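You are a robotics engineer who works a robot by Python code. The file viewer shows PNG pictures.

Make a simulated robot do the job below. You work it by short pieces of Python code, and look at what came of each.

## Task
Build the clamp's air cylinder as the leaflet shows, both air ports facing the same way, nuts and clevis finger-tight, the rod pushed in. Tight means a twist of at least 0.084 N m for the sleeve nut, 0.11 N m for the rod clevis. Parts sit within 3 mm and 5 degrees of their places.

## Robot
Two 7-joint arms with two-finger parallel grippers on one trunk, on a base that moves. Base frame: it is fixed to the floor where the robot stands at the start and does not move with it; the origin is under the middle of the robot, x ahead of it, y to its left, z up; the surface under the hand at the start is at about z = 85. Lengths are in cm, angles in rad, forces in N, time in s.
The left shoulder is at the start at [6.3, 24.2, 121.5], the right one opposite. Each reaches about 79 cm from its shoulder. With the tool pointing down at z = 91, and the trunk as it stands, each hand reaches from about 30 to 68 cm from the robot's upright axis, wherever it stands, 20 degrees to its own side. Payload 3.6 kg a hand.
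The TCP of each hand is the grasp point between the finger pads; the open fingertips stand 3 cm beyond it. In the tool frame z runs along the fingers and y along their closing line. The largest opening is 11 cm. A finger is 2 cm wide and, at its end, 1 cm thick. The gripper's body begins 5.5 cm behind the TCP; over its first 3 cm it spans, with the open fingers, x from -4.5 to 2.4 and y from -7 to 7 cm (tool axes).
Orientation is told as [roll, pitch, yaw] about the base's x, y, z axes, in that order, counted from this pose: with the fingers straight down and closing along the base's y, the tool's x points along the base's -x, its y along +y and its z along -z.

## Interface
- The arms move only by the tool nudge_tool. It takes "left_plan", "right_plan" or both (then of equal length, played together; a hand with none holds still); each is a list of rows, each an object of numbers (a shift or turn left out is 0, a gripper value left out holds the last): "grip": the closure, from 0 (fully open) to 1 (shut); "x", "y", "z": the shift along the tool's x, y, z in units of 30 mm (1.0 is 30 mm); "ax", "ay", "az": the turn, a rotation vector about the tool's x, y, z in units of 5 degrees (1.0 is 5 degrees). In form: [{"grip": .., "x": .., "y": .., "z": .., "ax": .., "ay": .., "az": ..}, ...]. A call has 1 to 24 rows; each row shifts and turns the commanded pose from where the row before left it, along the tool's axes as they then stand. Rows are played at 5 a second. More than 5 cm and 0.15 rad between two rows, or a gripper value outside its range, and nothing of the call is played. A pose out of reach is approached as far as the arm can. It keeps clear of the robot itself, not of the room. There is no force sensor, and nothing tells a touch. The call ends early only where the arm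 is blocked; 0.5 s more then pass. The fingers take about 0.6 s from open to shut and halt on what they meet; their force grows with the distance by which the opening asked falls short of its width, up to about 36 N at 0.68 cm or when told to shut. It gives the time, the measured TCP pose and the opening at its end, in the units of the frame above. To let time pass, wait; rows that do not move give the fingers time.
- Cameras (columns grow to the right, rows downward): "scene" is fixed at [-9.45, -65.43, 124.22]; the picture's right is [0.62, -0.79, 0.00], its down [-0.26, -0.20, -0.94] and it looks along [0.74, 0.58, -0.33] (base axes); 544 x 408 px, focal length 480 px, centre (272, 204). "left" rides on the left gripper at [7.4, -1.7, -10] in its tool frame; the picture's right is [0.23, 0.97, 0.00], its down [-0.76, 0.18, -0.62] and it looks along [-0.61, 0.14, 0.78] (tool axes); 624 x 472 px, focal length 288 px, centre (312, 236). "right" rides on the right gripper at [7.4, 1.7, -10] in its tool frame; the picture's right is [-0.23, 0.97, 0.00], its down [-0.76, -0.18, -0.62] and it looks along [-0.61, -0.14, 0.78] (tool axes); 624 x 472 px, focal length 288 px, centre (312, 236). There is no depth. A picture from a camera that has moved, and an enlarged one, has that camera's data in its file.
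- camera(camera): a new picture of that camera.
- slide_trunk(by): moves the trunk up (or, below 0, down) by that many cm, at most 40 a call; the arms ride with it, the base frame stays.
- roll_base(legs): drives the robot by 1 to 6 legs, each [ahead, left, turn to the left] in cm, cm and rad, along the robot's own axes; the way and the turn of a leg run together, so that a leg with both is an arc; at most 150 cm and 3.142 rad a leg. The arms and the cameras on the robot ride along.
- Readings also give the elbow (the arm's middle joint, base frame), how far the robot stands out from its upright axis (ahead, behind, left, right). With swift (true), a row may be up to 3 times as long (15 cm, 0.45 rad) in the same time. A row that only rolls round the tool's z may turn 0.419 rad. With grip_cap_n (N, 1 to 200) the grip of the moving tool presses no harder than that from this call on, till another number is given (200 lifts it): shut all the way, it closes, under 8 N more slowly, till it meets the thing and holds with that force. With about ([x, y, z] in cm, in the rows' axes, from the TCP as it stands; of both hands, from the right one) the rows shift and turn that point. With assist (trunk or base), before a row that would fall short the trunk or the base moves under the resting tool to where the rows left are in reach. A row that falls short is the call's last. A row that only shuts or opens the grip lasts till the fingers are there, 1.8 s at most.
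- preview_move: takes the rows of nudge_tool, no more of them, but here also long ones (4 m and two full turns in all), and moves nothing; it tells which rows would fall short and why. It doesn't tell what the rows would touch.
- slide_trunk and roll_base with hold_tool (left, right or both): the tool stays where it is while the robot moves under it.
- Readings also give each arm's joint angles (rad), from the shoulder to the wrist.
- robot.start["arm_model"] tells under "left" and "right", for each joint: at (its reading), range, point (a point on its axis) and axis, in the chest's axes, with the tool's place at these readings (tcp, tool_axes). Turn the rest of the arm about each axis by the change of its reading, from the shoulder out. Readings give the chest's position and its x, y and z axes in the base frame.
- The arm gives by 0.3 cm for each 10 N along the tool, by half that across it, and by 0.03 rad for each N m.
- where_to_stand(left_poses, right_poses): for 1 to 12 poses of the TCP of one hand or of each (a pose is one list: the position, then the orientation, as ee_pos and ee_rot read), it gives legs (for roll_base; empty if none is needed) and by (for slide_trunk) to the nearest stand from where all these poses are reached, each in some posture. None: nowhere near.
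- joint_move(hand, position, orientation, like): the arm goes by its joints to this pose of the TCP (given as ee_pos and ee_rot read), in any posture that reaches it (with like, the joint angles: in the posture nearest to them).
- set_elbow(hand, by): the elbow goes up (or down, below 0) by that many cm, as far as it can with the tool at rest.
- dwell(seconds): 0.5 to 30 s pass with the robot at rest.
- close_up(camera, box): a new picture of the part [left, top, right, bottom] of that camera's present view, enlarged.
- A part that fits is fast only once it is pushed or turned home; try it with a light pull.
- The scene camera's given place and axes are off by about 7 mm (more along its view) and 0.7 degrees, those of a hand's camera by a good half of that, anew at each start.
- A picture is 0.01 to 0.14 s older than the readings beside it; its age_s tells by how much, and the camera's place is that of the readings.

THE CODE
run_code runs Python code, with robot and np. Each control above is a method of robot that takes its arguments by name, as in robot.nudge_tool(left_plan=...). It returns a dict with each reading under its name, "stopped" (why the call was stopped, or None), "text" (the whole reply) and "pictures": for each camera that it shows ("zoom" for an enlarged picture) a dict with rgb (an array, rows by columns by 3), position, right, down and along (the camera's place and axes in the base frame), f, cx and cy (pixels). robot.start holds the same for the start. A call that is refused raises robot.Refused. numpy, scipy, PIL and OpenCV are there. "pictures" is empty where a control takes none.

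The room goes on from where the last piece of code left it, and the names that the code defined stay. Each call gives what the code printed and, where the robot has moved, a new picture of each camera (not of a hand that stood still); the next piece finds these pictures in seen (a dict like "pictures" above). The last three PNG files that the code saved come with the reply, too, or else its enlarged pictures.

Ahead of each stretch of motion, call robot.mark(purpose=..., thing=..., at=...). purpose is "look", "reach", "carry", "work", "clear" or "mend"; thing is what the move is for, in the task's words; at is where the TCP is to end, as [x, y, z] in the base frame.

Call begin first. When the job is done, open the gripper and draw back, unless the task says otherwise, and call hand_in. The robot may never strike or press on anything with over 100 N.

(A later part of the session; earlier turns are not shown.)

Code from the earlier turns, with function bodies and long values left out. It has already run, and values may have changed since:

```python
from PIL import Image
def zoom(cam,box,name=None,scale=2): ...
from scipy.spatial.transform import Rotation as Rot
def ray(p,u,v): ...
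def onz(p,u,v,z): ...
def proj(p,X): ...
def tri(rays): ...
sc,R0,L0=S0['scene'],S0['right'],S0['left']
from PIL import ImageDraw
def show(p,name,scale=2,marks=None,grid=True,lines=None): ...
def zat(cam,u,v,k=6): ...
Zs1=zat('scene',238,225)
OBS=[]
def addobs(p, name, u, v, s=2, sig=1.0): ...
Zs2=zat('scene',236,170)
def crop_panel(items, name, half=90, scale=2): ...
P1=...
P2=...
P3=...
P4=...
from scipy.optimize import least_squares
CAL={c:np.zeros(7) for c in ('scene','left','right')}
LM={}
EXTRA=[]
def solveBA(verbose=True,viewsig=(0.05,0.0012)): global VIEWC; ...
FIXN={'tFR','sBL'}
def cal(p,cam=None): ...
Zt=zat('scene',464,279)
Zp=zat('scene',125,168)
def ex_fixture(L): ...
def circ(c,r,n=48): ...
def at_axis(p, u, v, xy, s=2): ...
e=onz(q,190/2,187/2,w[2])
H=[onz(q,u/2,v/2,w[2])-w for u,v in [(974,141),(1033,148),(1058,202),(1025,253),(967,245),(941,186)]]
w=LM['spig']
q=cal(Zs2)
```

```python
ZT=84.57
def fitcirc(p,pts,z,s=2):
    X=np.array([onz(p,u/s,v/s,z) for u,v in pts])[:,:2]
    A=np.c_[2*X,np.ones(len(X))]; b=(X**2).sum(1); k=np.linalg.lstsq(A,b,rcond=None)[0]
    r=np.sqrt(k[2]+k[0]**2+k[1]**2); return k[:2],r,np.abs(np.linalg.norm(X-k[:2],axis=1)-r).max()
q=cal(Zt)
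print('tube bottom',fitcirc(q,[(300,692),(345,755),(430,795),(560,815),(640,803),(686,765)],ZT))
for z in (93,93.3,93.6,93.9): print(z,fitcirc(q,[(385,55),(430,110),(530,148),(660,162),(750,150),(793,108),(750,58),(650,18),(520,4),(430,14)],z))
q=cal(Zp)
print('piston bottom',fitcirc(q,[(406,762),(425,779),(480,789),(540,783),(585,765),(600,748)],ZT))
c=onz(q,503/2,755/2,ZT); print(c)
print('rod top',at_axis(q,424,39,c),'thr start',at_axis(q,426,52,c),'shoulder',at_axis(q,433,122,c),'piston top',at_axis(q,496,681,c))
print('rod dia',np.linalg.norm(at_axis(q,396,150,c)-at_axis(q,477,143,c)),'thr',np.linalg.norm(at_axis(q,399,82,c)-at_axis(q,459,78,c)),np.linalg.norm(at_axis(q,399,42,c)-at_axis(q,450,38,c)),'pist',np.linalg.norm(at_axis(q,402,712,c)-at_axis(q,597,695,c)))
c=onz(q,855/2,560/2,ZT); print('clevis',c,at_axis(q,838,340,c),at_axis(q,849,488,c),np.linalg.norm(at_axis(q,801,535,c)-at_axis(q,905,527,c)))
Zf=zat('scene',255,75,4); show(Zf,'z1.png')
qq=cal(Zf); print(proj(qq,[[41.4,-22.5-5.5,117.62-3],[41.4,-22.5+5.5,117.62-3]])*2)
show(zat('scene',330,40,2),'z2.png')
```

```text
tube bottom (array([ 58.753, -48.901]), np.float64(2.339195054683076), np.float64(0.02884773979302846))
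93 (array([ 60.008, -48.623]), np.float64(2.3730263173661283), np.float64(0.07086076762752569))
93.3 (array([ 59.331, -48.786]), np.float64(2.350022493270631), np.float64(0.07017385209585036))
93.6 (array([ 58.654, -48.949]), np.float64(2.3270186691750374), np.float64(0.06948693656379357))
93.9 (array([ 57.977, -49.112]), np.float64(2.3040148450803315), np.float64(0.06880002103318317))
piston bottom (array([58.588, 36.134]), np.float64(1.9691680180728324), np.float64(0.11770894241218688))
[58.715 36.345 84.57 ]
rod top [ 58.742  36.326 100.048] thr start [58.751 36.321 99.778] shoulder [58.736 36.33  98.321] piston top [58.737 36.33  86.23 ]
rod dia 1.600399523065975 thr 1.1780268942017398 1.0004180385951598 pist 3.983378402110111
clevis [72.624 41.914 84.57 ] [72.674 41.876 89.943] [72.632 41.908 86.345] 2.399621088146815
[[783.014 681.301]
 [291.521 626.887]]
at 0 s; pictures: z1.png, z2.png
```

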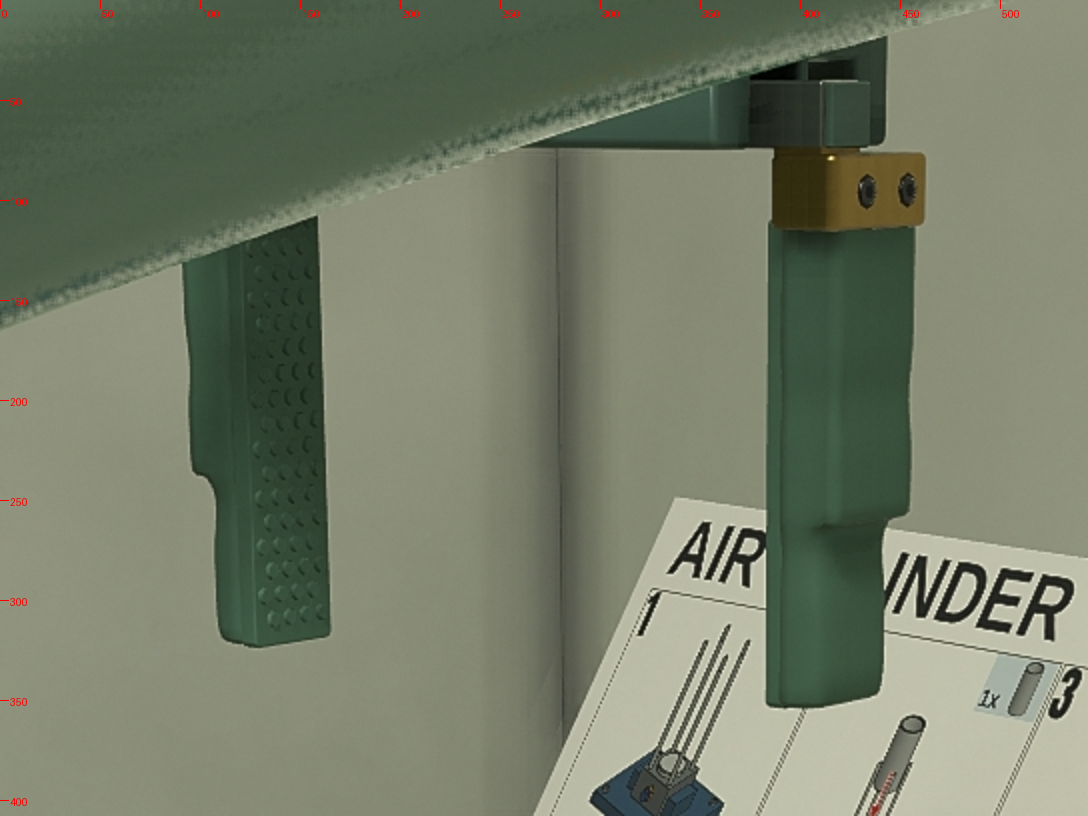

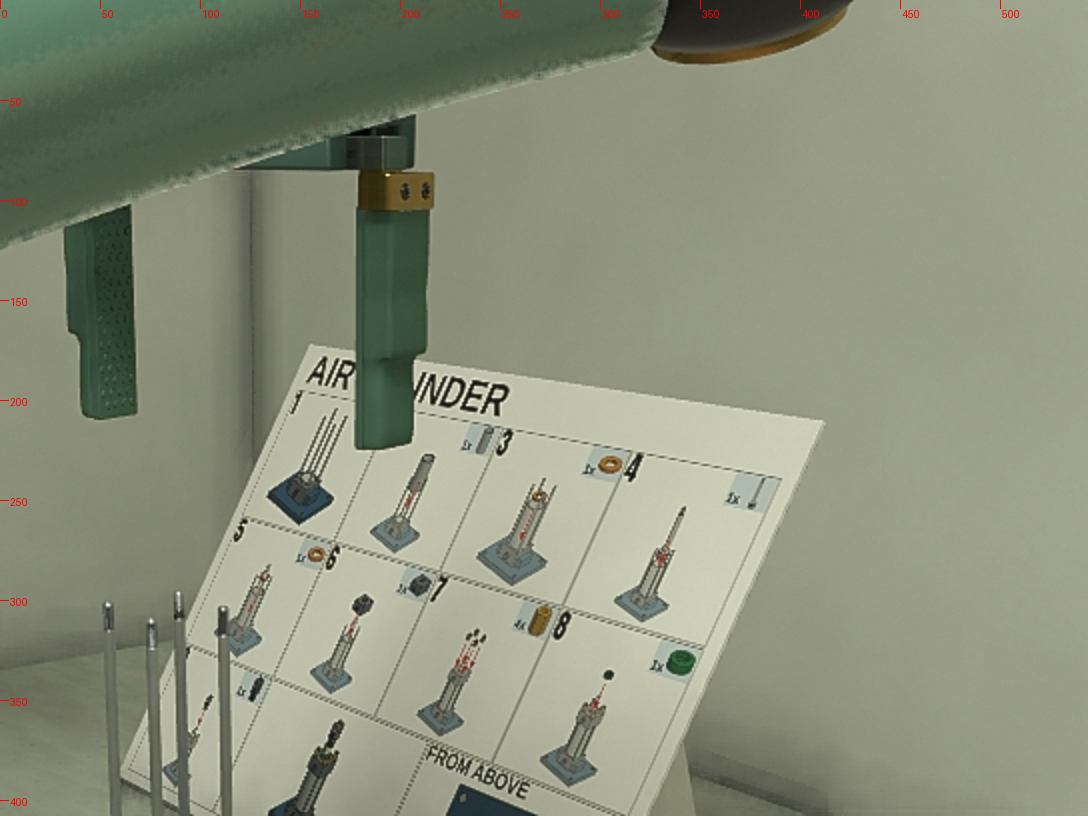

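```python
scc=cal(sc,'scene')
for n,uv in dict(nutA=(408.3,220),nutB=(443.6,238.3),nutC=(124,187.5),edge1=(57,191),edge2=(240,403),back=(400,205),back2=(543,252),seam1=(394,407),seam2=(543,309),stand=(402,232),leftedge=(160,174)).items():
    print(n,onz(scc,*uv,ZT))
AX=np.mean([LM[n] for n in ('tFL','tFR','tBR','tBL')],0); d=LM['tFL']-LM['tFR']; YAW=np.arctan2(d[1],d[0])-np.pi/2; print(AX,YAW)
def wts(**k):
    r=robot.where_to_stand(**k); print(r['text']); return r
r=wts(right_poses=[[58.75,-48.9,93,0,0,YAW]]); print(r.keys())
wts(right_poses=[[58.75,-48.9,93,0,0,YAW],[59.15,-2.97,113,0,0,YAW],[59.15,-2.97,97,0,0,YAW],[43.45,-15.5,87.7,0,0,YAW],[54,-31.5,87.7,0,0,YAW],[37.8,-27.6,87.7,0,0,YAW]])
wts(left_poses=[[58.7,36.3,97,0,0,YAW],[59.15,-2.97,118,0,0,YAW]])
wts(right_poses=[[87.7,-28.5,88,0,0,YAW]])
wts(right_poses=[[82.5,-38.2,88,0,0,YAW]])
wts(left_poses=[[72.6,41.9,89,0,0,YAW]])
wts(left_poses=[[90,20,89,0,0,YAW]])
```

```text
nutA [ 87.954 -28.439  84.57 ]
nutB [ 82.599 -38.216  84.57 ]
nutC [64.002 42.59  84.57 ]
edge1 [51.249 54.198 84.57 ]
edge2 [ 22.409 -35.89   84.57 ]
back [ 96.253 -22.853  84.57 ]
back2 [ 87.652 -55.509  84.57 ]
seam1 [ 32.456 -49.958  84.57 ]
seam2 [ 65.201 -59.321  84.57 ]
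stand [ 80.564 -30.138  84.57 ]
leftedge [78.726 45.275 84.57 ]
[ 59.151  -2.97  102.059] -0.2889347702891152
legs: [[7.5, 0.0, 0.0]]
by: -10.0
dict_keys(['stopped', 'text', 'legs', 'by', 'pictures'])
legs: [[15.0, 7.5, 0.0]]
by: 0.0
legs: [[15.0, -7.5, 0.0]]
by: 0.0
legs: [[22.5, -7.5, 0.0], [0.0, 0.0, 1.047]]
by: 0.0
legs: [[22.5, 0.0, 0.0], [0.0, 0.0, 0.524]]
by: 0.0
legs: [[22.5, 7.5, 0.0]]
by: 0.0
legs: [[30.0, 15.0, 0.0], [0.0, 0.0, -0.524]]
by: 0.0
at 0 s; pictures: scene
```

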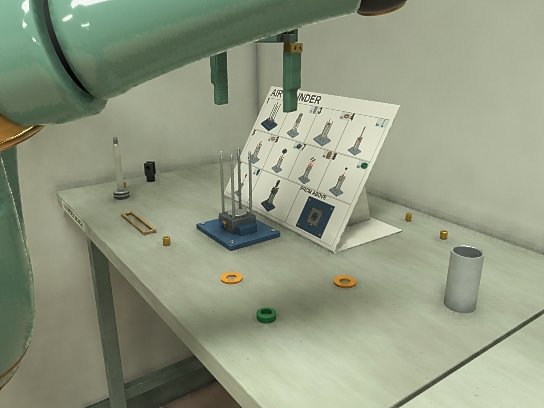

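```python
Zu=zat('scene',120,310,2); show(Zu,'z1.png')
Zlu=zat('left',400,70,2); show(Zlu,'z2.png')
Zru=zat('right',80,330,2.5); show(Zru,'z3.png')
nv=np.array([np.cos(YAW),np.sin(YAW),0]); mv=np.array([-np.sin(YAW),np.cos(YAW),0])
def nm(X): X=np.asarray(X,float); return np.array([X@nv,X@mv,X[2]])
def xyz(n,m,z): return n*nv+m*mv+np.array([0,0,z])
def on_plane(p,u,v,nrm,c):
    o,d=ray(p,u,v); return o+d*(c-o@nrm)/(d@nrm)
for n in ('lfL','lfR','lfM'): print(n,nm(LM[n]))
for m in (-5.6,-5.9): print('top right',nm(on_plane(scc,400,104,mv,m)))
print('top left',nm(on_plane(scc,271.5,86,mv,37.3)))
```

```text
lfL [67.835 35.921 85.749]
lfR [67.092 -4.603 85.749]
lfM [67.676 25.83  85.75 ]
top right [ 82.02   -5.6   111.472]
top right [ 81.655  -5.9   111.535]
top left [ 83.105  37.3   111.262]
at 0 s; pictures: z1.png, z2.png, z3.png
```

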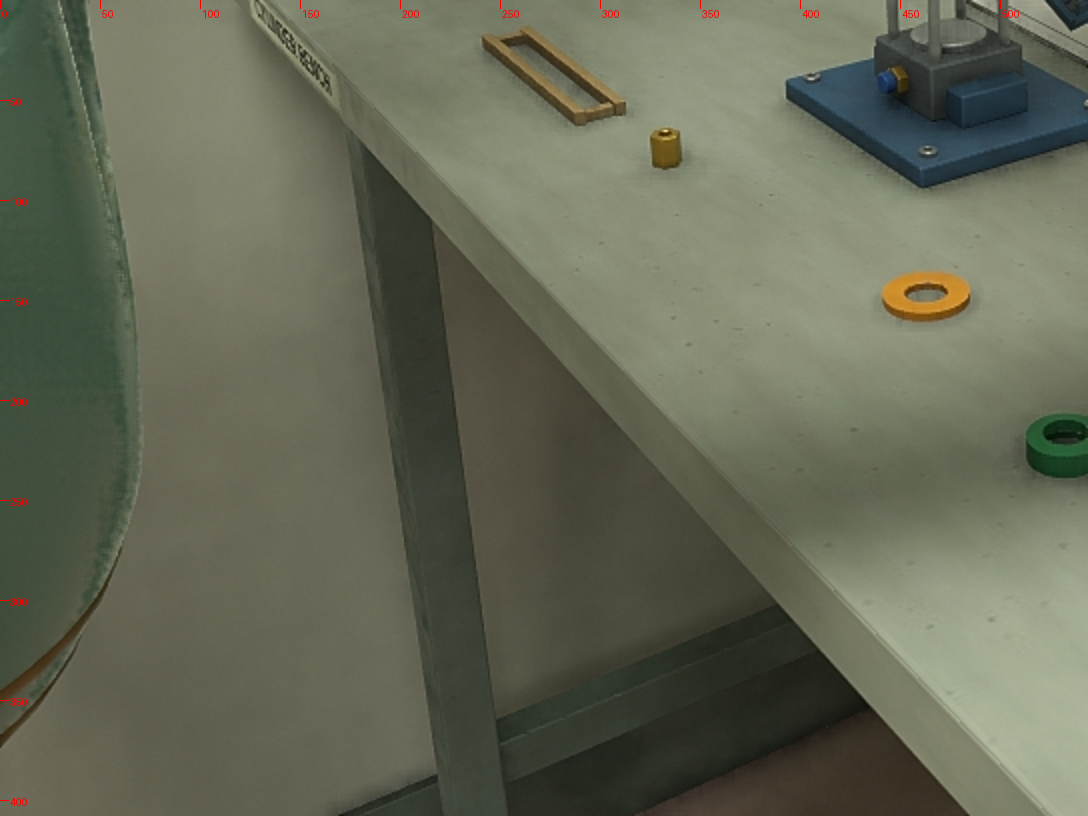

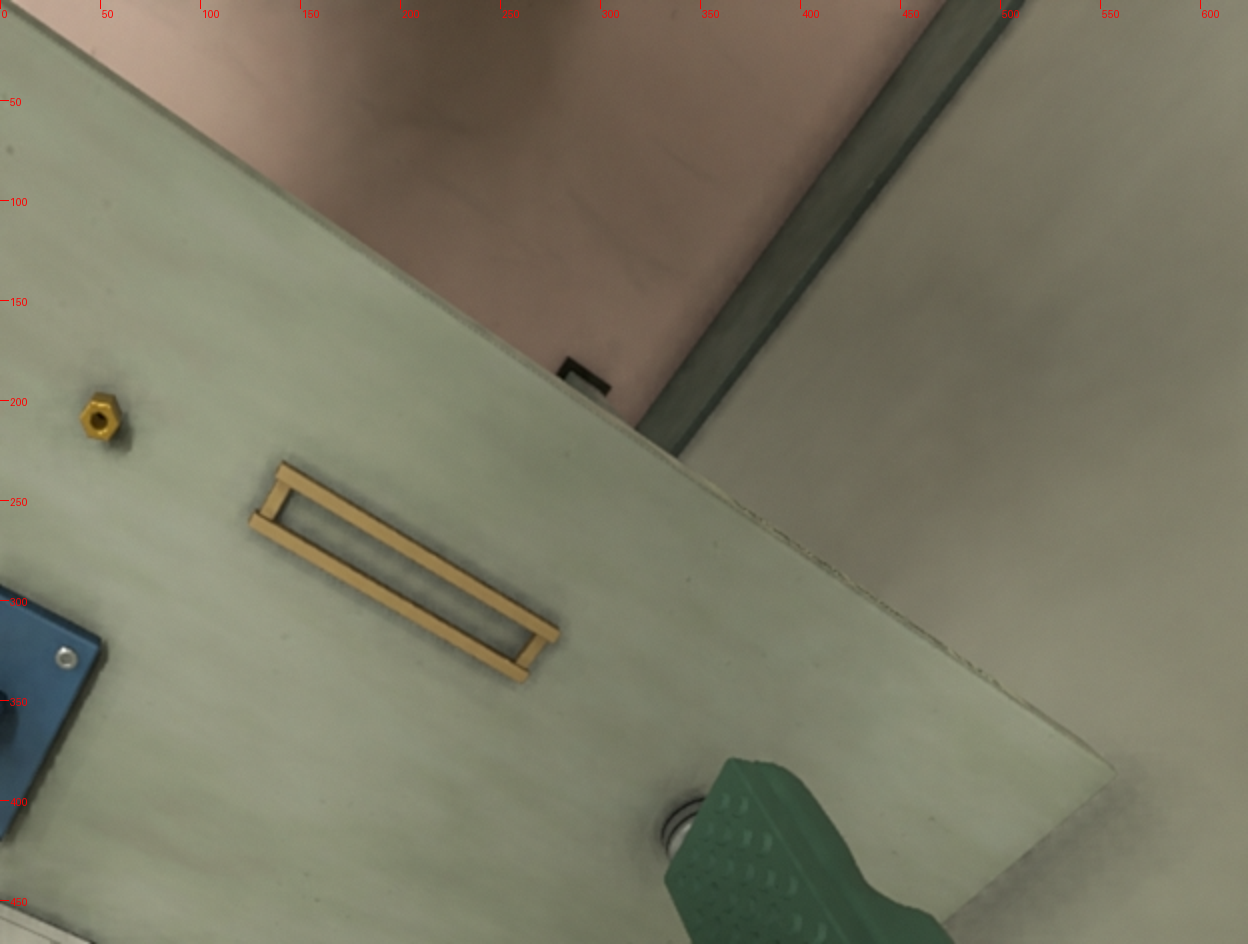

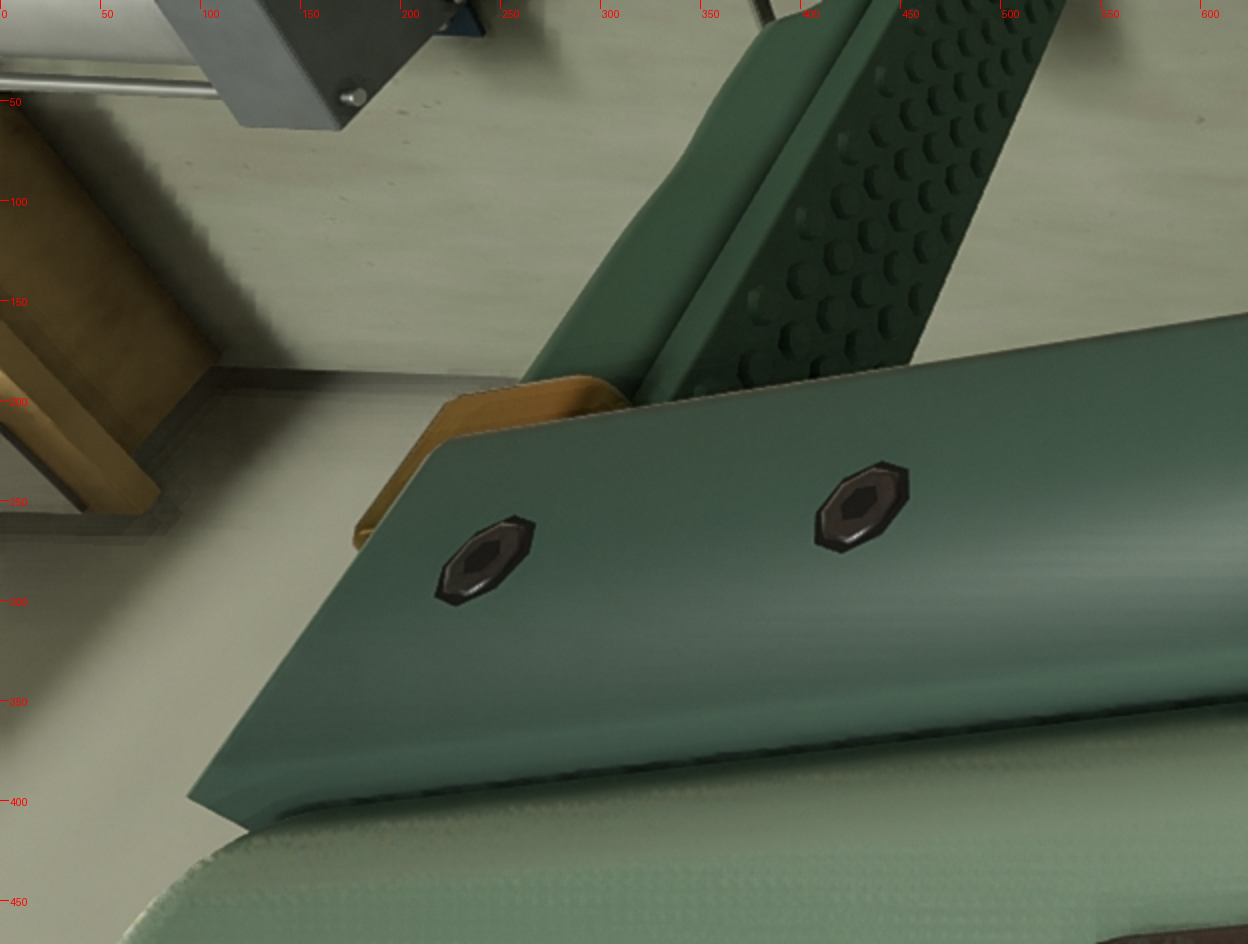

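```python
q=cal(Zlu)
print('foot',nm(onz(q,568/2,357/2,0)),nm(onz(q,611/2,387/2,0)))
print('skirting',nm(onz(q,636/2,428/2,0)),nm(onz(q,938/2,0,0)))
print('edge',nm(onz(q,0,0,ZT)),nm(onz(q,600/2,403/2,ZT)),nm(onz(q,1113/2,772/2,ZT)),nm(onz(q,945/2,922/2,ZT)))
q=cal(Zu)
print('edge',nm(onz(q,1080/2,800/2,ZT)),nm(onz(q,350/2,75/2,ZT)))
print('skirt',nm(onz(q,640/2,812/2,0)),nm(onz(q,865/2,712/2,0)))
for uv in [(100,100),(135,300),(142,440),(125,540),(80,640),(0,745)]:
    print('torso',on_plane(q,uv[0]/2,uv[1]/2,np.array([0,1,0]),-8),on_plane(q,uv[0]/2,uv[1]/2,np.array([0,1,0]),0))
q=cal(R0,'right')
print('big cyl',nm(onz(q,97,243,ZT)),nm(onz(q,78,203,ZT)),nm(onz(q,46,226,ZT+11)))
# arm model
AM=robot.start['arm_model']
def fk(side,qq,allj=False):
    m=AM[side]; T=np.eye(4); pts=[]
    for i in range(7):
        a=np.array(m['axis'][i]); a=a/np.linalg.norm(a); p=np.array(m['point'][i])
        pts.append(T[:3,:3]@p+T[:3,3])
        Ri=Rot.from_rotvec(a*(qq[i]-m['at'][i])).as_matrix(); Ti=np.eye(4); Ti[:3,:3]=Ri; Ti[:3,3]=p-Ri@p
        T=T@Ti
    p=T[:3,:3]@np.array(m['tcp'])+T[:3,3]; R=T[:3,:3]@np.array(m['tool_axes']).T
    return (p,R,np.array(pts)) if allj else (p,R)
for s in ('left','right'):
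    p,R,pts=fk(s,AM[s]['at'],True); print(s,np.linalg.norm(np.diff(np.vstack([pts,p]),axis=0),axis=1))
    p,R,pts=fk(s,np.zeros(7),True); print(pts,p)
r=robot.preview_move(right_plan=[dict(x=-15/3,y=-26/3,z=24.6/3)]); print(r['text'])
r=robot.preview_move(right_plan=[dict(x=-25/3,y=-6/3,z=29.6/3)]); print(r['text'])
r=robot.preview_move(right_plan=[dict(x=-33/3,y=-6/3,z=29.6/3)]); print(r['text'])
r=robot.preview_move(right_plan=[dict(x=-40/3,y=-6/3,z=29.6/3)]); print(r['text'])
r=robot.preview_move(right_plan=[dict(x=-46/3,y=-6/3,z=29.6/3)]); print(r['text']); print(r.keys())
```

```text
foot [37.347 57.307  0.   ] [37.34  63.127  0.   ]
skirting [39.167 68.188  0.   ] [-1.992 67.414  0.   ]
edge [33.316  8.918 84.57 ] [33.034 33.856 84.57 ] [33.527 65.982 84.57 ] [43.775 66.37  84.57 ]
edge [ 34.368 -30.133  84.57 ] [33.658 38.433 84.57 ]
skirt [56.063 67.426  0.   ] [78.52  67.073  0.   ]
torso [ 14.745  -8.    101.353] [18.165  0.    98.206]
torso [14.663 -8.    94.471] [18.073  0.    90.366]
torso [14.063 -8.    89.606] [17.388  0.    84.824]
torso [12.947 -8.    86.392] [16.118  0.    81.162]
torso [10.998 -8.    83.664] [13.897  0.    78.054]
torso [ 8.085 -8.    81.467] [10.578  0.    75.551]
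big cyl [ 76.769 -49.804  84.57 ] [ 67.607 -49.497  84.57 ] [ 64.268 -45.592  95.57 ]
left [ 6.8    9.353 22.036  9.661 19.589  5.502 13.5  ]
[[  1.94   17.38    0.02 ]
 [  1.94   24.18    0.019]
 [  1.942  24.175  -9.335]
 [  4.867  24.183 -31.176]
 [  1.952  24.174 -40.386]
 [  1.958  24.165 -59.975]
 [  1.957  24.171 -65.478]] [  1.953  24.171 -78.978]
right [ 6.8    9.362 22.029  9.666 19.585  5.501 13.5  ]
[[  1.94  -17.36    0.02 ]
 [  1.939 -24.16    0.021]
 [  1.951 -24.158  -9.341]
 [  4.878 -24.152 -31.175]
 [  1.965 -24.161 -40.392]
 [  1.979 -24.163 -59.977]
 [  1.984 -24.154 -65.478]] [  1.991 -24.15  -78.978]
right hand would fall short: row 1 (row 1: joint 7 at its end (1 is at the shoulder); short by 19.7 cm and 0.0 rad; another posture of the arm reaches the last pose; with assist the robot looks for a place from which the rows are in reach)
right hand would fall short: row 1 (row 1: joint 7 at its end (1 is at the shoulder); short by 12.1 cm and 0.0 rad; the last pose is in reach with the trunk moved by -15.0 cm; with assist the robot looks for a place from which the rows are in reach)
right hand would fall short: row 1 (row 1: joint 7 at its end (1 is at the shoulder); short by 22.2 cm and 0.0 rad; the last pose is in reach with the trunk moved by -25.0 cm; with assist the robot looks for a place from which the rows are in reach)
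right hand would fall short: row 1 (row 1: joint 7 at its end (1 is at the shoulder); short by 30.1 cm and 0.0 rad; no clear posture reaches the last pose from here; it does with the base 10.0 cm ahead and 0.0 to the left and the trunk moved by -30.0; with assist the robot looks for a place from which the rows are in reach)
right hand would fall short: row 1 (row 1: joint 7 at its end (1 is at the shoulder); short by 36.6 cm and 0.0 rad; no clear posture reaches the last pose from here; it does with the base 20.0 cm ahead and 0.0 to the left and the trunk moved by -15.0; with assist the robot looks for a place from which the rows are in reach)
dict_keys(['stopped', 'text', 'right hand would fall short', 'pictures'])
at 0 s; pictures: scene
```

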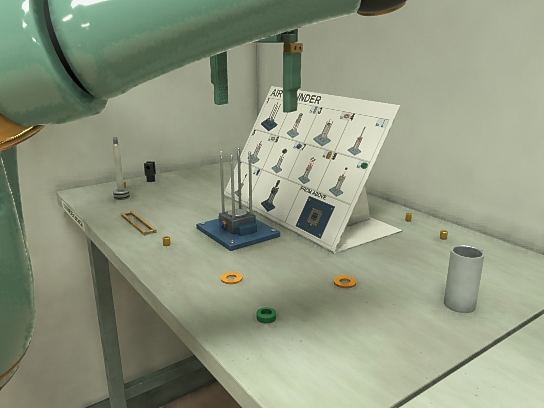

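```python
RD=np.diag([-1.,1,-1])
def Rof(rpy): return Rot.from_euler('xyz',rpy).as_matrix()@RD
def rpy_of(R): return Rot.from_matrix(R@RD).as_euler('xyz')
def Ry(yaw_tab): return Rof([0,0,YAW+yaw_tab])   # yaw counted from the bench's normal
ST=dict(robot.start)
CMD={s:[np.array(ST[s+'_ee_pos'],float),Rof(ST[s+'_ee_rot'])] for s in ('left','right')}
GR={'left':0.,'right':0.}
LOG=[]
def upd(r):
    for k,v in r.items():
        if k not in ('pictures',): ST[k]=v
    LOG.append({k:v for k,v in r.items() if k not in ('pictures','text')})
def meas(s): return np.array(ST[s+'_ee_pos'],float),Rof(ST[s+'_ee_rot'])
def sync(s): CMD[s]=list(meas(s))
def status(sides=('left','right')):
    for s in sides:
        p,R=meas(s); e=Rot.from_matrix(R@CMD[s][1].T).as_rotvec()
        print(s,'nm',nm(p),'err',nm(p-CMD[s][0]),'roterr',e,'yawT',round(rpy_of(R)[2]-YAW,3),'w',ST[s+'_gripper_width'],'q',ST[s+'_joint angles'],'elb',nm(ST[s+'_elbow']).round(1))
    print('t',ST['t'],'stopped',ST['stopped'],'chest',nm(ST['chest position']))
def leg_to(n,m,head_tab):
    x,y,h=ST['robot x, y, heading']; D=(xyz(n,m,0)-np.array([x,y,0]))[:2]; th=YAW+head_tab-h
    c,s_=np.cos(h),np.sin(h); D=np.array([c*D[0]+s_*D[1],-s_*D[0]+c*D[1]])
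    if abs(th)<1e-4: return [float(D[0]),float(D[1]),0.]
    M=np.array([[np.sin(th),-(1-np.cos(th))],[1-np.cos(th),np.sin(th)]])/th
    a=np.linalg.solve(M,D); return [float(a[0]),float(a[1]),float(th)]
TUBE=np.array([58.75,-48.9,ZT])
robot.mark(purpose='reach',thing='cylinder tube',at=[58.75,-48.9,93.5])
leg=leg_to(11,8,0); print(leg)
r=robot.roll_base(legs=[leg]); print(r['text']); upd(r); sync('left'); sync('right'); status()
```

```text
[11.81947268426718, 6.327494449833448, -0.2889347702891152]
t: 2.1
left_ee_pos: [53.41, 1.98, 123.2]
left_ee_rot: [0.0, 0.001, -0.294]
left_gripper_width: 10.97
left_joint angles: [2.398, 0.489, -1.765, 1.792, 2.838, -1.943, 1.883]
left_elbow: [50.26, 31.1, 139.72]
right_ee_pos: [45.46, -29.18, 117.54]
right_ee_rot: [-0.001, 0.002, -0.295]
right_gripper_width: 10.99
right_joint angles: [2.105, 0.887, -1.58, 1.965, -1.974, 2.187, -2.8]
right_elbow: [24.34, -47.61, 130.22]
trunk travel left (down, up): [-33.1, 43.2]
robot x, y, heading: [12.61, 4.34, -0.298]
stands out: [47.0, 31.4, 42.6, 52.9]
chest position: [16.67, 3.13, 121.75]
chest axes: [[0.9496, -0.2891, -0.1214], [0.2913, 0.9566, 0.0005], [0.116, -0.0358, 0.9926]]
left nm [ 50.632  17.116 123.2  ] err [0. 0. 0.] roterr [0. 0. 0.] yawT -0.005 w 10.97 q [2.398, 0.489, -1.765, 1.792, 2.838, -1.943, 1.883] elb [ 39.3  44.1 139.7]
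right nm [ 51.89  -15.017 117.54 ] err [0. 0. 0.] roterr [0. 0. 0.] yawT -0.006 w 10.99 q [2.105, 0.887, -1.58, 1.965, -1.974, 2.187, -2.8] elb [ 36.9 -38.7 130.2]
t 2.1 stopped None chest [ 15.087   7.75  121.75 ]
at 2 s; pictures: scene, right, left
```

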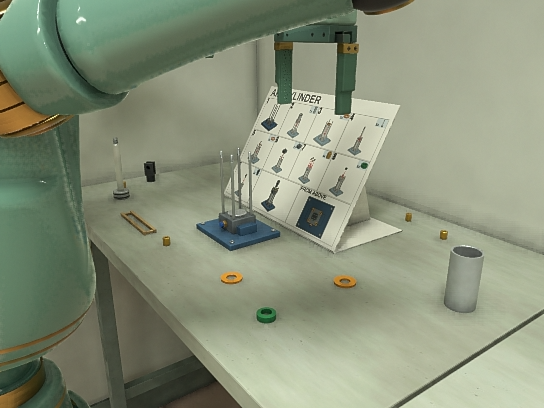

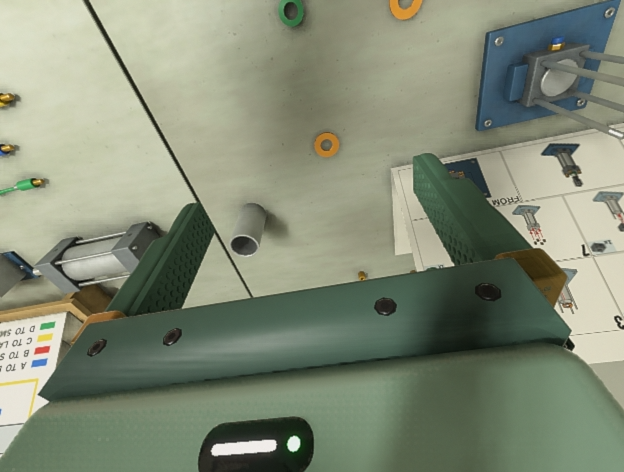

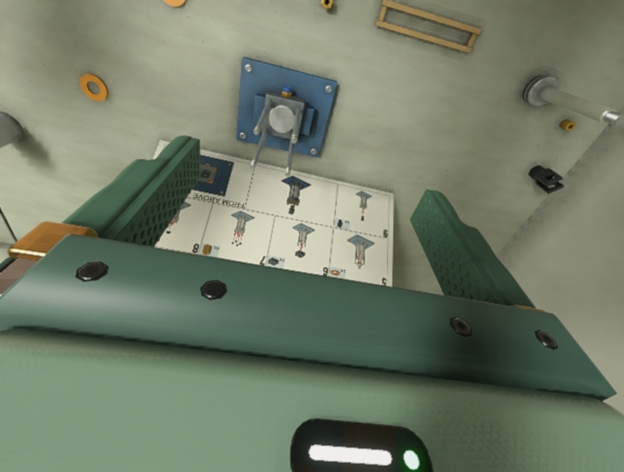

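```python
def cur(cam):
    p=robot.camera(camera=cam)['pictures'][cam]; p['cam']=cam; return p
def panel(items,name,half=66,scale=2,cols=4,marks=True):
    # items: (cam, label, X3d); crops about the predicted place
    out=[]; base={}
    for cam,lab,X in items:
        if cam not in base: base[cam]=cur(cam)
        u,v=proj(cal(base[cam]),X); p=zat(cam,u,v); uu,vv=proj(cal(p),X)
        l=int(np.clip(uu-half,0,p['rgb'].shape[1]-2*half)); t=int(np.clip(vv-half,0,p['rgb'].shape[0]-2*half))
        q=dict(p); q['rgb']=p['rgb'][t:t+2*half,l:l+2*half]; q['cx']=p['cx']-l; q['cy']=p['cy']-t; q['lab']=lab; q['X']=X
        out.append(q)
    n=len(out); cols=min(n,cols); rows=(n+cols-1)//cols; w=2*half*scale
    M=Image.new('RGB',(cols*w,rows*w)); res=[]; d=ImageDraw.Draw(M)
    for i,q in enumerate(out):
        M.paste(Image.fromarray(q['rgb']).resize((w,w),Image.BICUBIC),((i%cols)*w,(i//cols)*w))
        g=dict(q); g['cx']=q['cx']+(i%cols)*2*half; g['cy']=q['cy']+(i//cols)*2*half; g['crop']=q; g['s']=scale; res.append(g)
        u,v=proj(cal(g),q['X'])*scale
        if marks: d.ellipse([u-1.5,v-1.5,u+1.5,v+1.5],fill=(255,0,255))
        d.text(((i%cols)*w+3,(i//cols)*w+3),f"{i} {q['cam']} {q['lab']} ({u:.0f},{v:.0f})",fill=(255,255,0))
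    M.save(name); return res
def picks(P,uvs,sig=1.0):
    for g,uv in zip(P,uvs):
        if uv is not None: addobs(g,g['lab'],*uv,s=g['s'],sig=sig)
PA=panel([('right',n,LM[n]) for n in ('sFR','sFL','sBR','sBL','spig','tBR','W2','G','W1','lfR','lfM')]+[('right','NB',np.array([82.6,-38.2,86.16]))],'z1.png',half=72)
PB=panel([('left',n,LM[n]) for n in ('sFR','sFL','sBR','sBL','spig','tFR','tFL','tBR','tBL','W2','lfL','lfM')],'z2.png',half=72)
PC=panel([('left','N1',LM['N1']),('left','wF2',LM['wF2']),('left','wB2',LM['wB2']),('left','wB',LM['wB']),('left','ptop',np.array([58.74,36.33,100.05])),('left','NC',np.array([64,42.6,86.16])),('scene','NB',np.array([82.6,-38.2,86.16])),('scene','NA',np.array([87.95,-28.44,86.16])),('right','tube',np.array([58.75,-48.9,93.57])),('left','clH',LM['clH'])],'z3.png',half=90,cols=4)
for s in ('left','right'):
    p=cur(s); P_,R_=meas(s); print(s,R_.T@(p['position']-P_),R_.T@np.array([p['right'],p['down'],p['along']]).T)
```

```text
left [  7.205  -1.635 -10.083] [[ 0.227 -0.761 -0.607]
 [ 0.974  0.176  0.143]
 [-0.002 -0.624  0.782]]
right [  7.378   1.673 -10.217] [[-0.228 -0.761 -0.607]
 [ 0.974 -0.18  -0.141]
 [-0.002 -0.624  0.782]]
at 2 s; pictures: z1.png, z2.png, z3.png
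```

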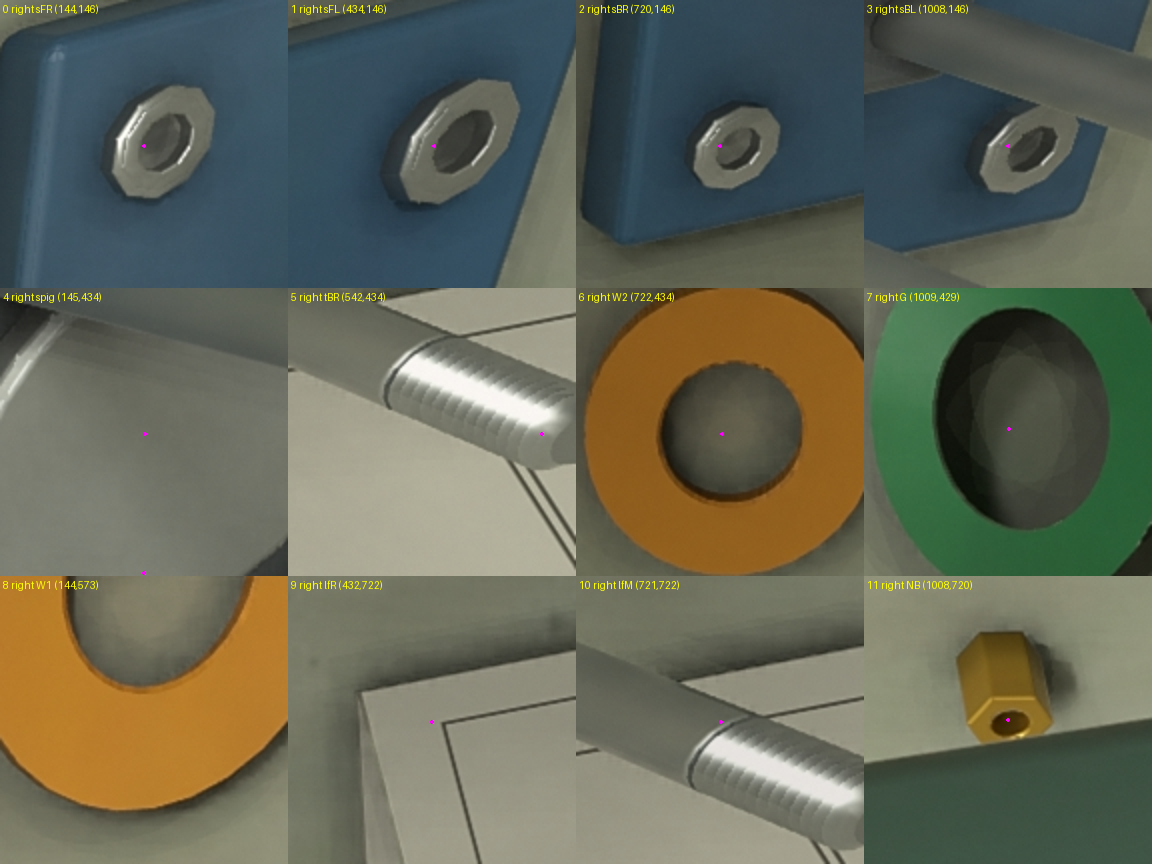

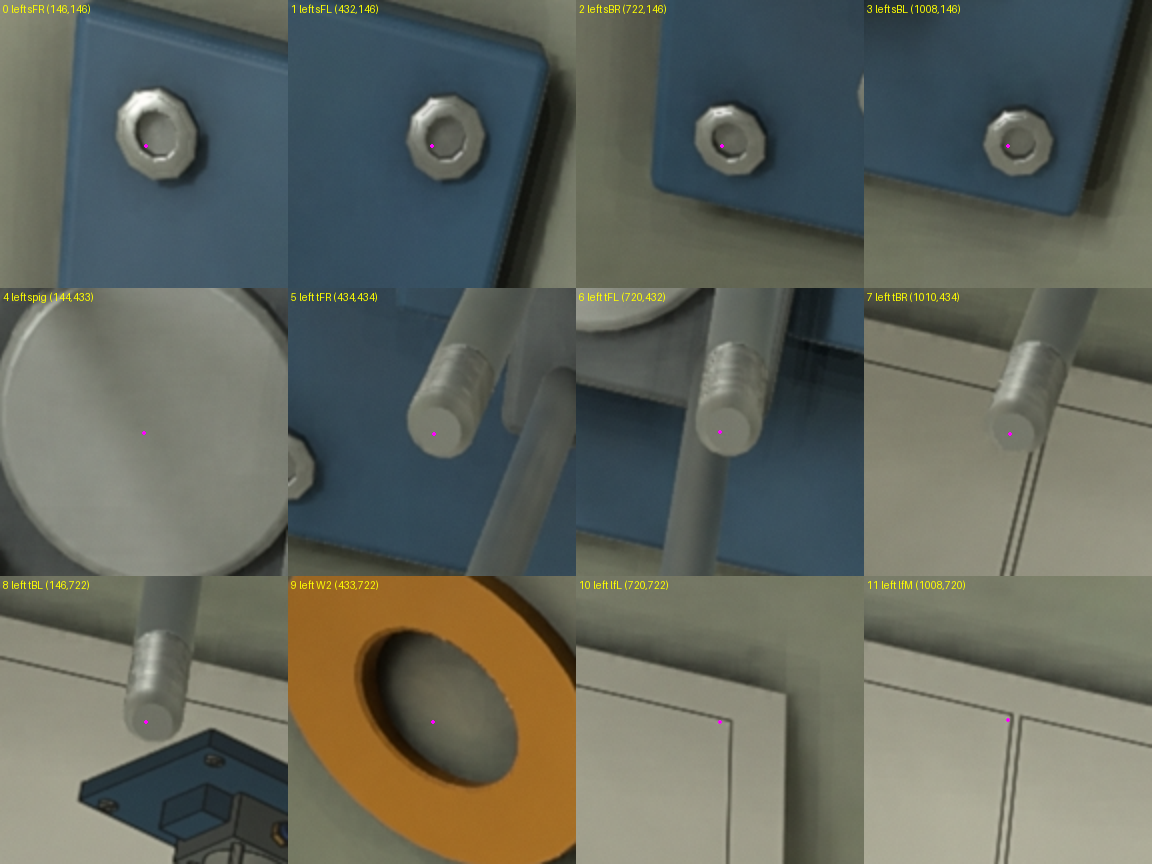

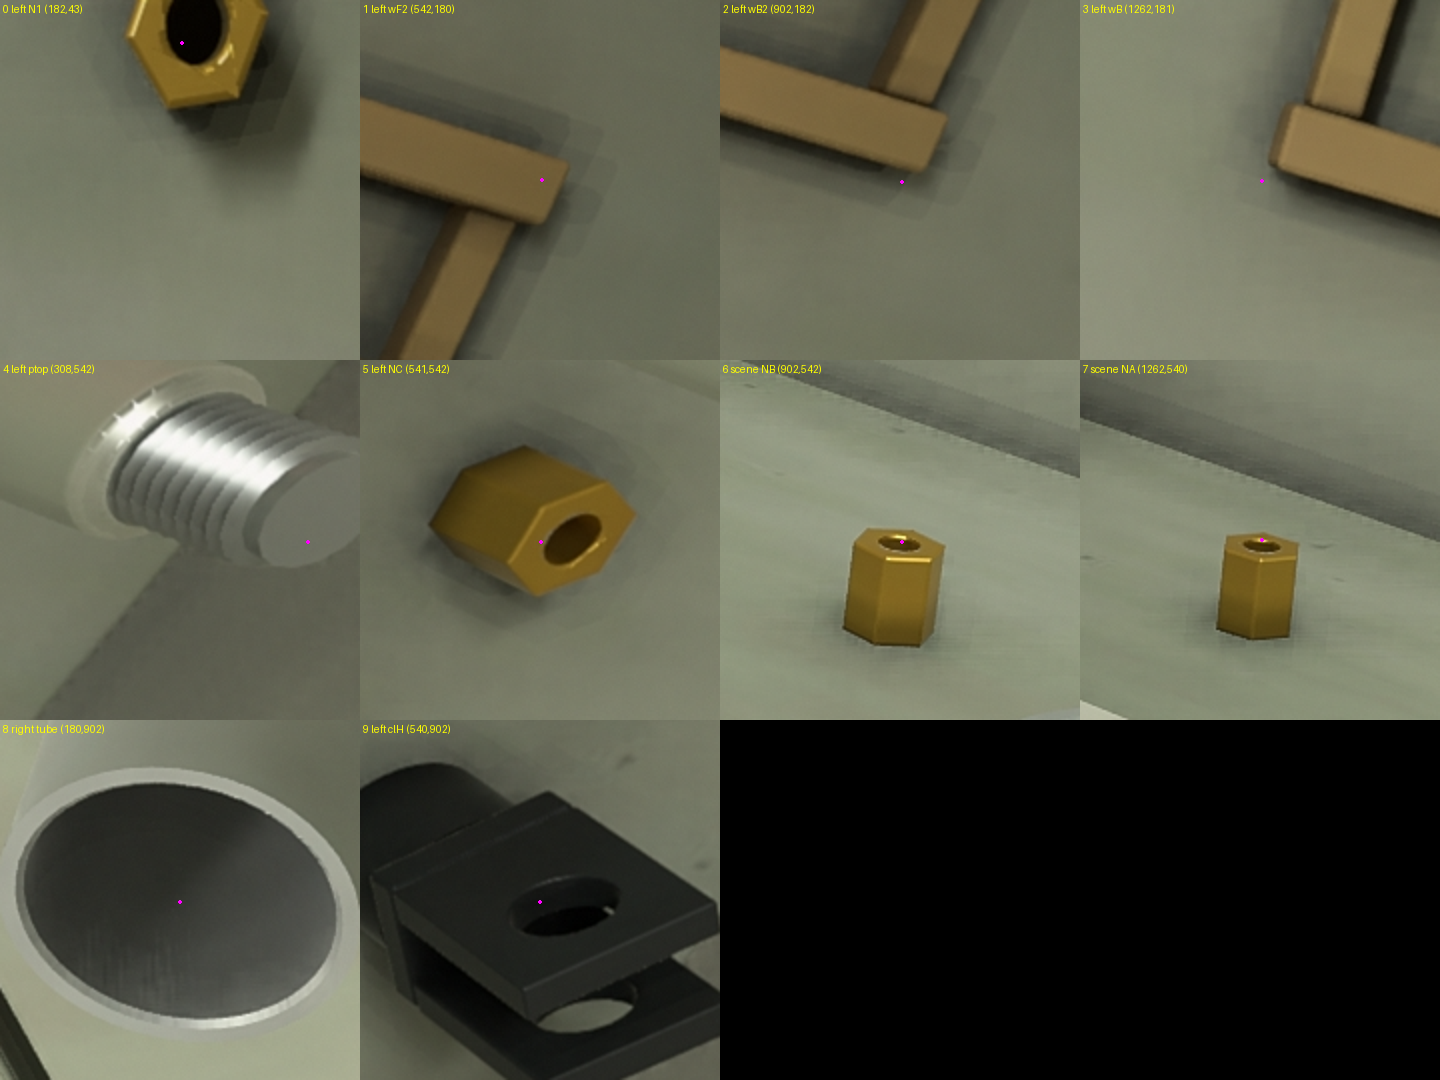

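```python
picks(PA,[(165,142),(464,141),(737,148),(1032,149),None,None,(730,432),(1021,419),None,(443,723),None,(1010,723)])
picks(PB,[(156,133),(445,137),(730,139),(1018,143),None,(440,431),(728,431),(1016,430),(152,721),(437,707),(732,720),(1017,716)])
picks(PC,[None,None,None,None,(312,518),(572,539),(899,543),(1262,545),(180,904),(564,906)],sig=1.3)
picks(PC[1:4],[(567,166),(921,171),(1276,166)],sig=2.5)
addobs(Zt,'tube',588,83,sig=1.5); addobs(Zp,'ptop',424,39); addobs(Zp,'NC',528,573,sig=1.5)
def ex_nuts(L):
    return [(L[n][2]-L['N1'][2])/0.01 for n in ('NA','NB','NC')]
FIXN|={'NA'}; EXTRA[:]=[ex_fixture,ex_nuts]
solveBA(verbose=1,viewsig=(0.01,0.0003)); print({k[0]:v for k,v in VIEWC.items()})
solveBA(viewsig=(0.06,0.001)); print([(k[0],v) for k,v in VIEWC.items()])
```

```text
scene [-0.237  0.066  0.357] [-5.1  6.   2.8 -0.7] sd [0.15 0.23 0.35] [1.2 2.7 1.2 3.1]
left [-0.201  0.207  0.302] [-2.6 -0.2 -5.2  1.8] sd [0.23 0.18 0.21] [1.2 1.9 2.2 2.3]
right [ 0.241 -0.035 -0.134] [-0.1  3.3 -2.9 -1.7] sd [0.13 0.14 0.19] [1.3 2.1 2.3 2. ]
rms cm 0.020383447162128417 norm 0.5707832690524451
{'left': array([ 0.002,  0.004,  0.007, -0.   ,  0.   , -0.   ]), 'right': array([-0.006, -0.012,  0.006,  0.   , -0.   , -0.001])}
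scene [-0.282  0.168  0.132] [-5.4  5.9  3.8 -1.2] sd [0.22 0.25 0.44] [1.2 2.7 1.2 3.2]
left [-0.179  0.199  0.197] [-0.9  0.5 -4.2  1.9] sd [0.23 0.19 0.23] [1.4 2.  2.3 2.3]
right [ 0.139 -0.085 -0.201] [ 1.5  3.3 -2.3 -0.9] sd [0.16 0.16 0.22] [1.5 2.2 2.4 2. ]
rms cm 0.016147933029958154 norm 0.40054706873414786
G [ 37.871 -27.464  85.676] [0.17 0.16 0.34]
N1 [46.176  4.148 86.317] [0.21 0.23 0.34]
NA [ 87.611 -28.482  86.317] [0.45 0.25 0.34]
NB [ 82.439 -38.102  86.318] [0.39 0.24 0.34]
NC [64.003 42.448 86.318] [0.34 0.46 0.34]
W1 [ 43.525 -15.459  85.122] [0.19 0.16 0.35]
W2 [ 54.056 -31.379  85.123] [0.23 0.18 0.35]
clH [71.345 40.744 88.984] [0.38 0.46 0.34]
lfL [75.239 15.045 85.899] [0.36 0.31 0.35]
lfM [72.214  5.441 85.9  ] [0.34 0.26 0.35]
lfR [ 63.01  -23.454  85.899] [0.27 0.18 0.35]
ptop [ 58.459  35.663 100.252] [0.31 0.42 0.29]
sBL [65.591  1.324 86.225] [0.3  0.24 0.34]
sBR [ 62.207 -10.043  86.222] [0.27 0.19 0.34]
sFL [56.162  4.13  86.222] [0.25 0.24 0.34]
sFR [52.778 -7.237 86.22 ] [0.23 0.19 0.34]
spig [59.18  -2.963 89.346] [0.26 0.21 0.33]
tBL [ 61.741  -1.578 102.15 ] [0.27 0.22 0.27]
tBR [ 60.563  -5.522 102.152] [0.26 0.2  0.27]
tFL [ 57.795  -0.399 102.152] [0.25 0.22 0.27]
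tFR [ 56.619  -4.347 102.15 ] [0.25 0.2  0.27]
tube [ 58.769 -48.796  93.664] [0.25 0.25 0.31]
wB [48.962 10.615 85.452] [0.23 0.27 0.35]
wB2 [52.958 24.069 85.451] [0.27 0.35 0.35]
wF [46.328 11.398 85.451] [0.23 0.27 0.35]
wF2 [50.327 24.818 85.451] [0.26 0.35 0.35]
[('left', array([-0.009,  0.026, -0.044,  0.001,  0.001,  0.001])), ('left', array([-0.   , -0.015,  0.051, -0.001, -0.001, -0.001])), ('right', array([ 0.021,  0.021, -0.063, -0.   ,  0.   ,  0.001])), ('right', array([-0.013, -0.026,  0.056,  0.   , -0.   , -0.001]))]
at 2 s; pictures: none, as the robot has not moved
```

```python
RT=Rot.from_euler('z',YAW).as_matrix()
def pose_of(s):  # state [n,m,z,tilt_n,tilt_m,yawT]
    return RT@np.array(s[:3],float), RT@Rot.from_rotvec([s[3],s[4],0]).as_matrix()@Rot.from_euler('z',s[5]).as_matrix()@RD
def state_of(p,R,near=0.):
    M=RT.T@R@RD; z=M[:,2]; ax=np.cross([0,0,1],z); sn=np.linalg.norm(ax)
    t=ax/sn*np.arctan2(sn,z[2]) if sn>1e-9 else np.zeros(3)
    Y=Rot.from_rotvec(-t).as_matrix()@M; y=np.arctan2(Y[1,0],Y[0,0]); y+=2*np.pi*np.round((near-y)/(2*np.pi))
    return np.r_[RT.T@p,t[:2],y]
CS={s:state_of(*CMD[s]) for s in CMD}
def sync(s):
    CMD[s]=list(meas(s)); CS[s]=state_of(*CMD[s],near=CS[s][5])
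def K(n=None,m=None,z=None,yaw=None,tn=None,tm=None,g=None,v=22.,w=0.7,T=0.,d=None):
    return dict(val=[n,m,z,tn,tm,yaw],g=g,v=v,w=w,T=T,d=d)
def traj(side,keys,smooth=0.4,delay=0.):
    s=CS[side].copy(); g=GR[side]; ts=[0.,delay+1e-6]; S=[np.r_[s,g]]*2
    for k in keys:
        s2=np.array([a if a is not None else b for a,b in zip(k['val'],s)],float)
        if k['d'] is not None: s2[:len(k['d'])]+=k['d']
        g2=g if k['g'] is None else k['g']
        T=max(np.linalg.norm(s2[:3]-s[:3])/k['v'],np.linalg.norm(s2[3:]-s[3:])/k['w'],k['T'],1e-3)
        ts.append(ts[-1]+T); S.append(np.r_[s2,g2]); s,g=s2,g2
    ts=np.array(ts); S=np.array(S); N=max(1,int(np.ceil((ts[-1]+smooth)/0.2-1e-6)))
    if ts[-1]>0: ts=ts*(N*0.2-smooth)/ts[-1]
    out=[]
    for i in range(1,N+1):
        tt=i*0.2-np.linspace(0,smooth,21)
        out.append([np.interp(tt,ts,S[:,j]).mean() for j in range(7)])
    out=np.array(out); out[-1]=S[-1]
    return out
def rows_of(side,S):
    p,R=CMD[side]; rows=[]
    for s in S:
        p2,R2=pose_of(s); d=R.T@(p2-p)/3; a=Rot.from_matrix(R.T@R2).as_rotvec()/np.radians(5)
        d[np.abs(d)<1e-7]=0; a[np.abs(a)<1e-7]=0
        rows.append(dict(grip=float(np.clip(s[6],0,1)),x=float(d[0]),y=float(d[1]),z=float(d[2]),ax=float(a[0]),ay=float(a[1]),az=float(a[2]))); p,R=p2,R2
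    return rows
def gw(w): return float(np.clip(1-w/11.0,0,1))
def go(left=None,right=None,dry=False,smooth=0.4,dl=0.,dr=0.,quiet=False,**kw):
    S={}
    for s,k,d in (('left',left,dl),('right',right,dr)):
        if k is not None: S[s]=k if isinstance(k,np.ndarray) else traj(s,k,smooth,d)
    N=max(len(v) for v in S.values())
    for s in S: S[s]=np.vstack([S[s]]+[S[s][-1:]]*(N-len(S[s])))
    rows={s:rows_of(s,S[s]) for s in S}
    if dry:
        if N>24:
            idx=np.unique(np.round(np.linspace(0,N-1,24)).astype(int)); rows={s:rows_of(s,S[s][idx]) for s in S}
        r=robot.preview_move(**{s+'_plan':rows[s] for s in S}); print('rows',N,r['text']); return r
    for i in range(0,N,24):
        r=robot.nudge_tool(**{s+'_plan':rows[s][i:i+24] for s in S},**kw); upd(r)
        j=min(i+24,N)-1
        for s in S: CS[s]=S[s][j,:6].copy(); CMD[s]=list(pose_of(CS[s])); GR[s]=float(S[s][j,6])
        extra=[l for l in r['text'].split('\n') if not l.startswith(('t:','left_','right_','trunk travel','robot x','stands out','chest '))]
        if extra: print('>>',extra)
        if r['stopped'] or any('short' in l for l in extra):
            print('STOPPED',r['stopped']); status(tuple(S)); 
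            for s in S: sync(s)
            return r
    if not quiet: status(tuple(S))
    return r
TB=nm(LM['tube']); AXn=nm(np.mean([LM[n] for n in ('tFL','tFR','tBR','tBL')],0)); PS=nm(LM['ptop']); print(TB,AXn,PS)
rk=[K(TB[0],TB[1],102,yaw=-np.pi/2,tn=0,tm=0,g=gw(7.5))]
lk=[K(46,40,120,yaw=0,tn=0,tm=0)]
go(lk,rk,dry=True)
go(None,rk+[K(z=93.6),K(z=113),K(AXn[0],AXn[1],113),K(z=97.9)],dry=True)
```

```text
[ 70.236 -30.028  93.664] [ 57.57   14.023 102.151] [ 45.874  50.842 100.252]
rows 14 every row is in reach
rows 34 right hand would fall short: row 21, 22, 23, 24 (row 21: the arm would meet the other arm; short by 3.5 cm and 0.0 rad; another posture of the arm reaches the last pose; with assist the robot looks for a place from which the rows are in reach)
at 2 s; pictures: scene
```

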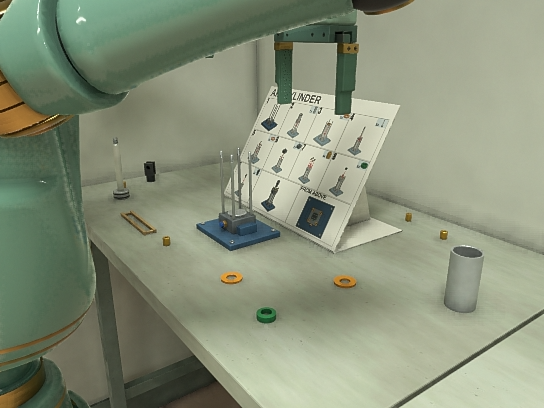

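```python
robot.mark(purpose='reach',thing='cylinder tube',at=list(xyz(TB[0],TB[1],93.6)))
rk=[K(TB[0],TB[1],103,yaw=-np.pi/2,tn=0,tm=0,g=gw(7.5)),K(z=99,v=12)]
lk=[K(46,39,119,yaw=0,tn=0,tm=0,v=14)]
r=go(lk,rk); print(r['text'])
```

```text
>> ["left joints allow a turn about the tool's z of: [4.712, -1.571]", "right joints allow a turn about the tool's z of: [5.061, -1.222]"]
left nm [ 46.055  39.218 118.97 ] err [ 0.055  0.218 -0.03 ] roterr [ 0.     0.001 -0.005] yawT -0.005 w 10.97 q [2.503, 1.213, -1.906, 2.138, 2.833, -2.238, 1.728] elb [ 27.4  60.2 130.6]
right nm [ 70.217 -29.642  99.18 ] err [-0.02   0.387  0.18 ] roterr [-0.001  0.    -0.002] yawT -1.573 w 7.5 q [1.632, 0.73, -1.571, 1.026, -2.168, 1.831, -1.854] elb [ 41.8 -35.3 120. ]
t 6.3 stopped None chest [ 15.092   7.804 121.74 ]
t: 6.3
left_ee_pos: [55.32, 24.47, 118.97]
left_ee_rot: [0.0, 0.001, -0.294]
left_gripper_width: 10.97
left_joint angles: [2.503, 1.213, -1.906, 2.138, 2.833, -2.238, 1.728]
left_elbow: [43.38, 49.93, 130.63]
right_ee_pos: [58.86, -48.42, 99.18]
right_ee_rot: [0.0, -0.001, -1.862]
right_gripper_width: 7.5
right_joint angles: [1.632, 0.73, -1.571, 1.026, -2.168, 1.831, -1.854]
right_elbow: [29.96, -45.78, 119.99]
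left joints allow a turn about the tool's z of: [4.712, -1.571]
right joints allow a turn about the tool's z of: [5.061, -1.222]
trunk travel left (down, up): [-33.1, 43.2]
robot x, y, heading: [12.59, 4.33, -0.298]
stands out: [65.5, 31.5, 59.4, 48.9]
chest position: [16.69, 3.18, 121.74]
chest axes: [[0.9497, -0.2886, -0.1216], [0.2908, 0.9568, 0.0], [0.1164, -0.0354, 0.9926]]
at 6 s; pictures: scene, right, left
```

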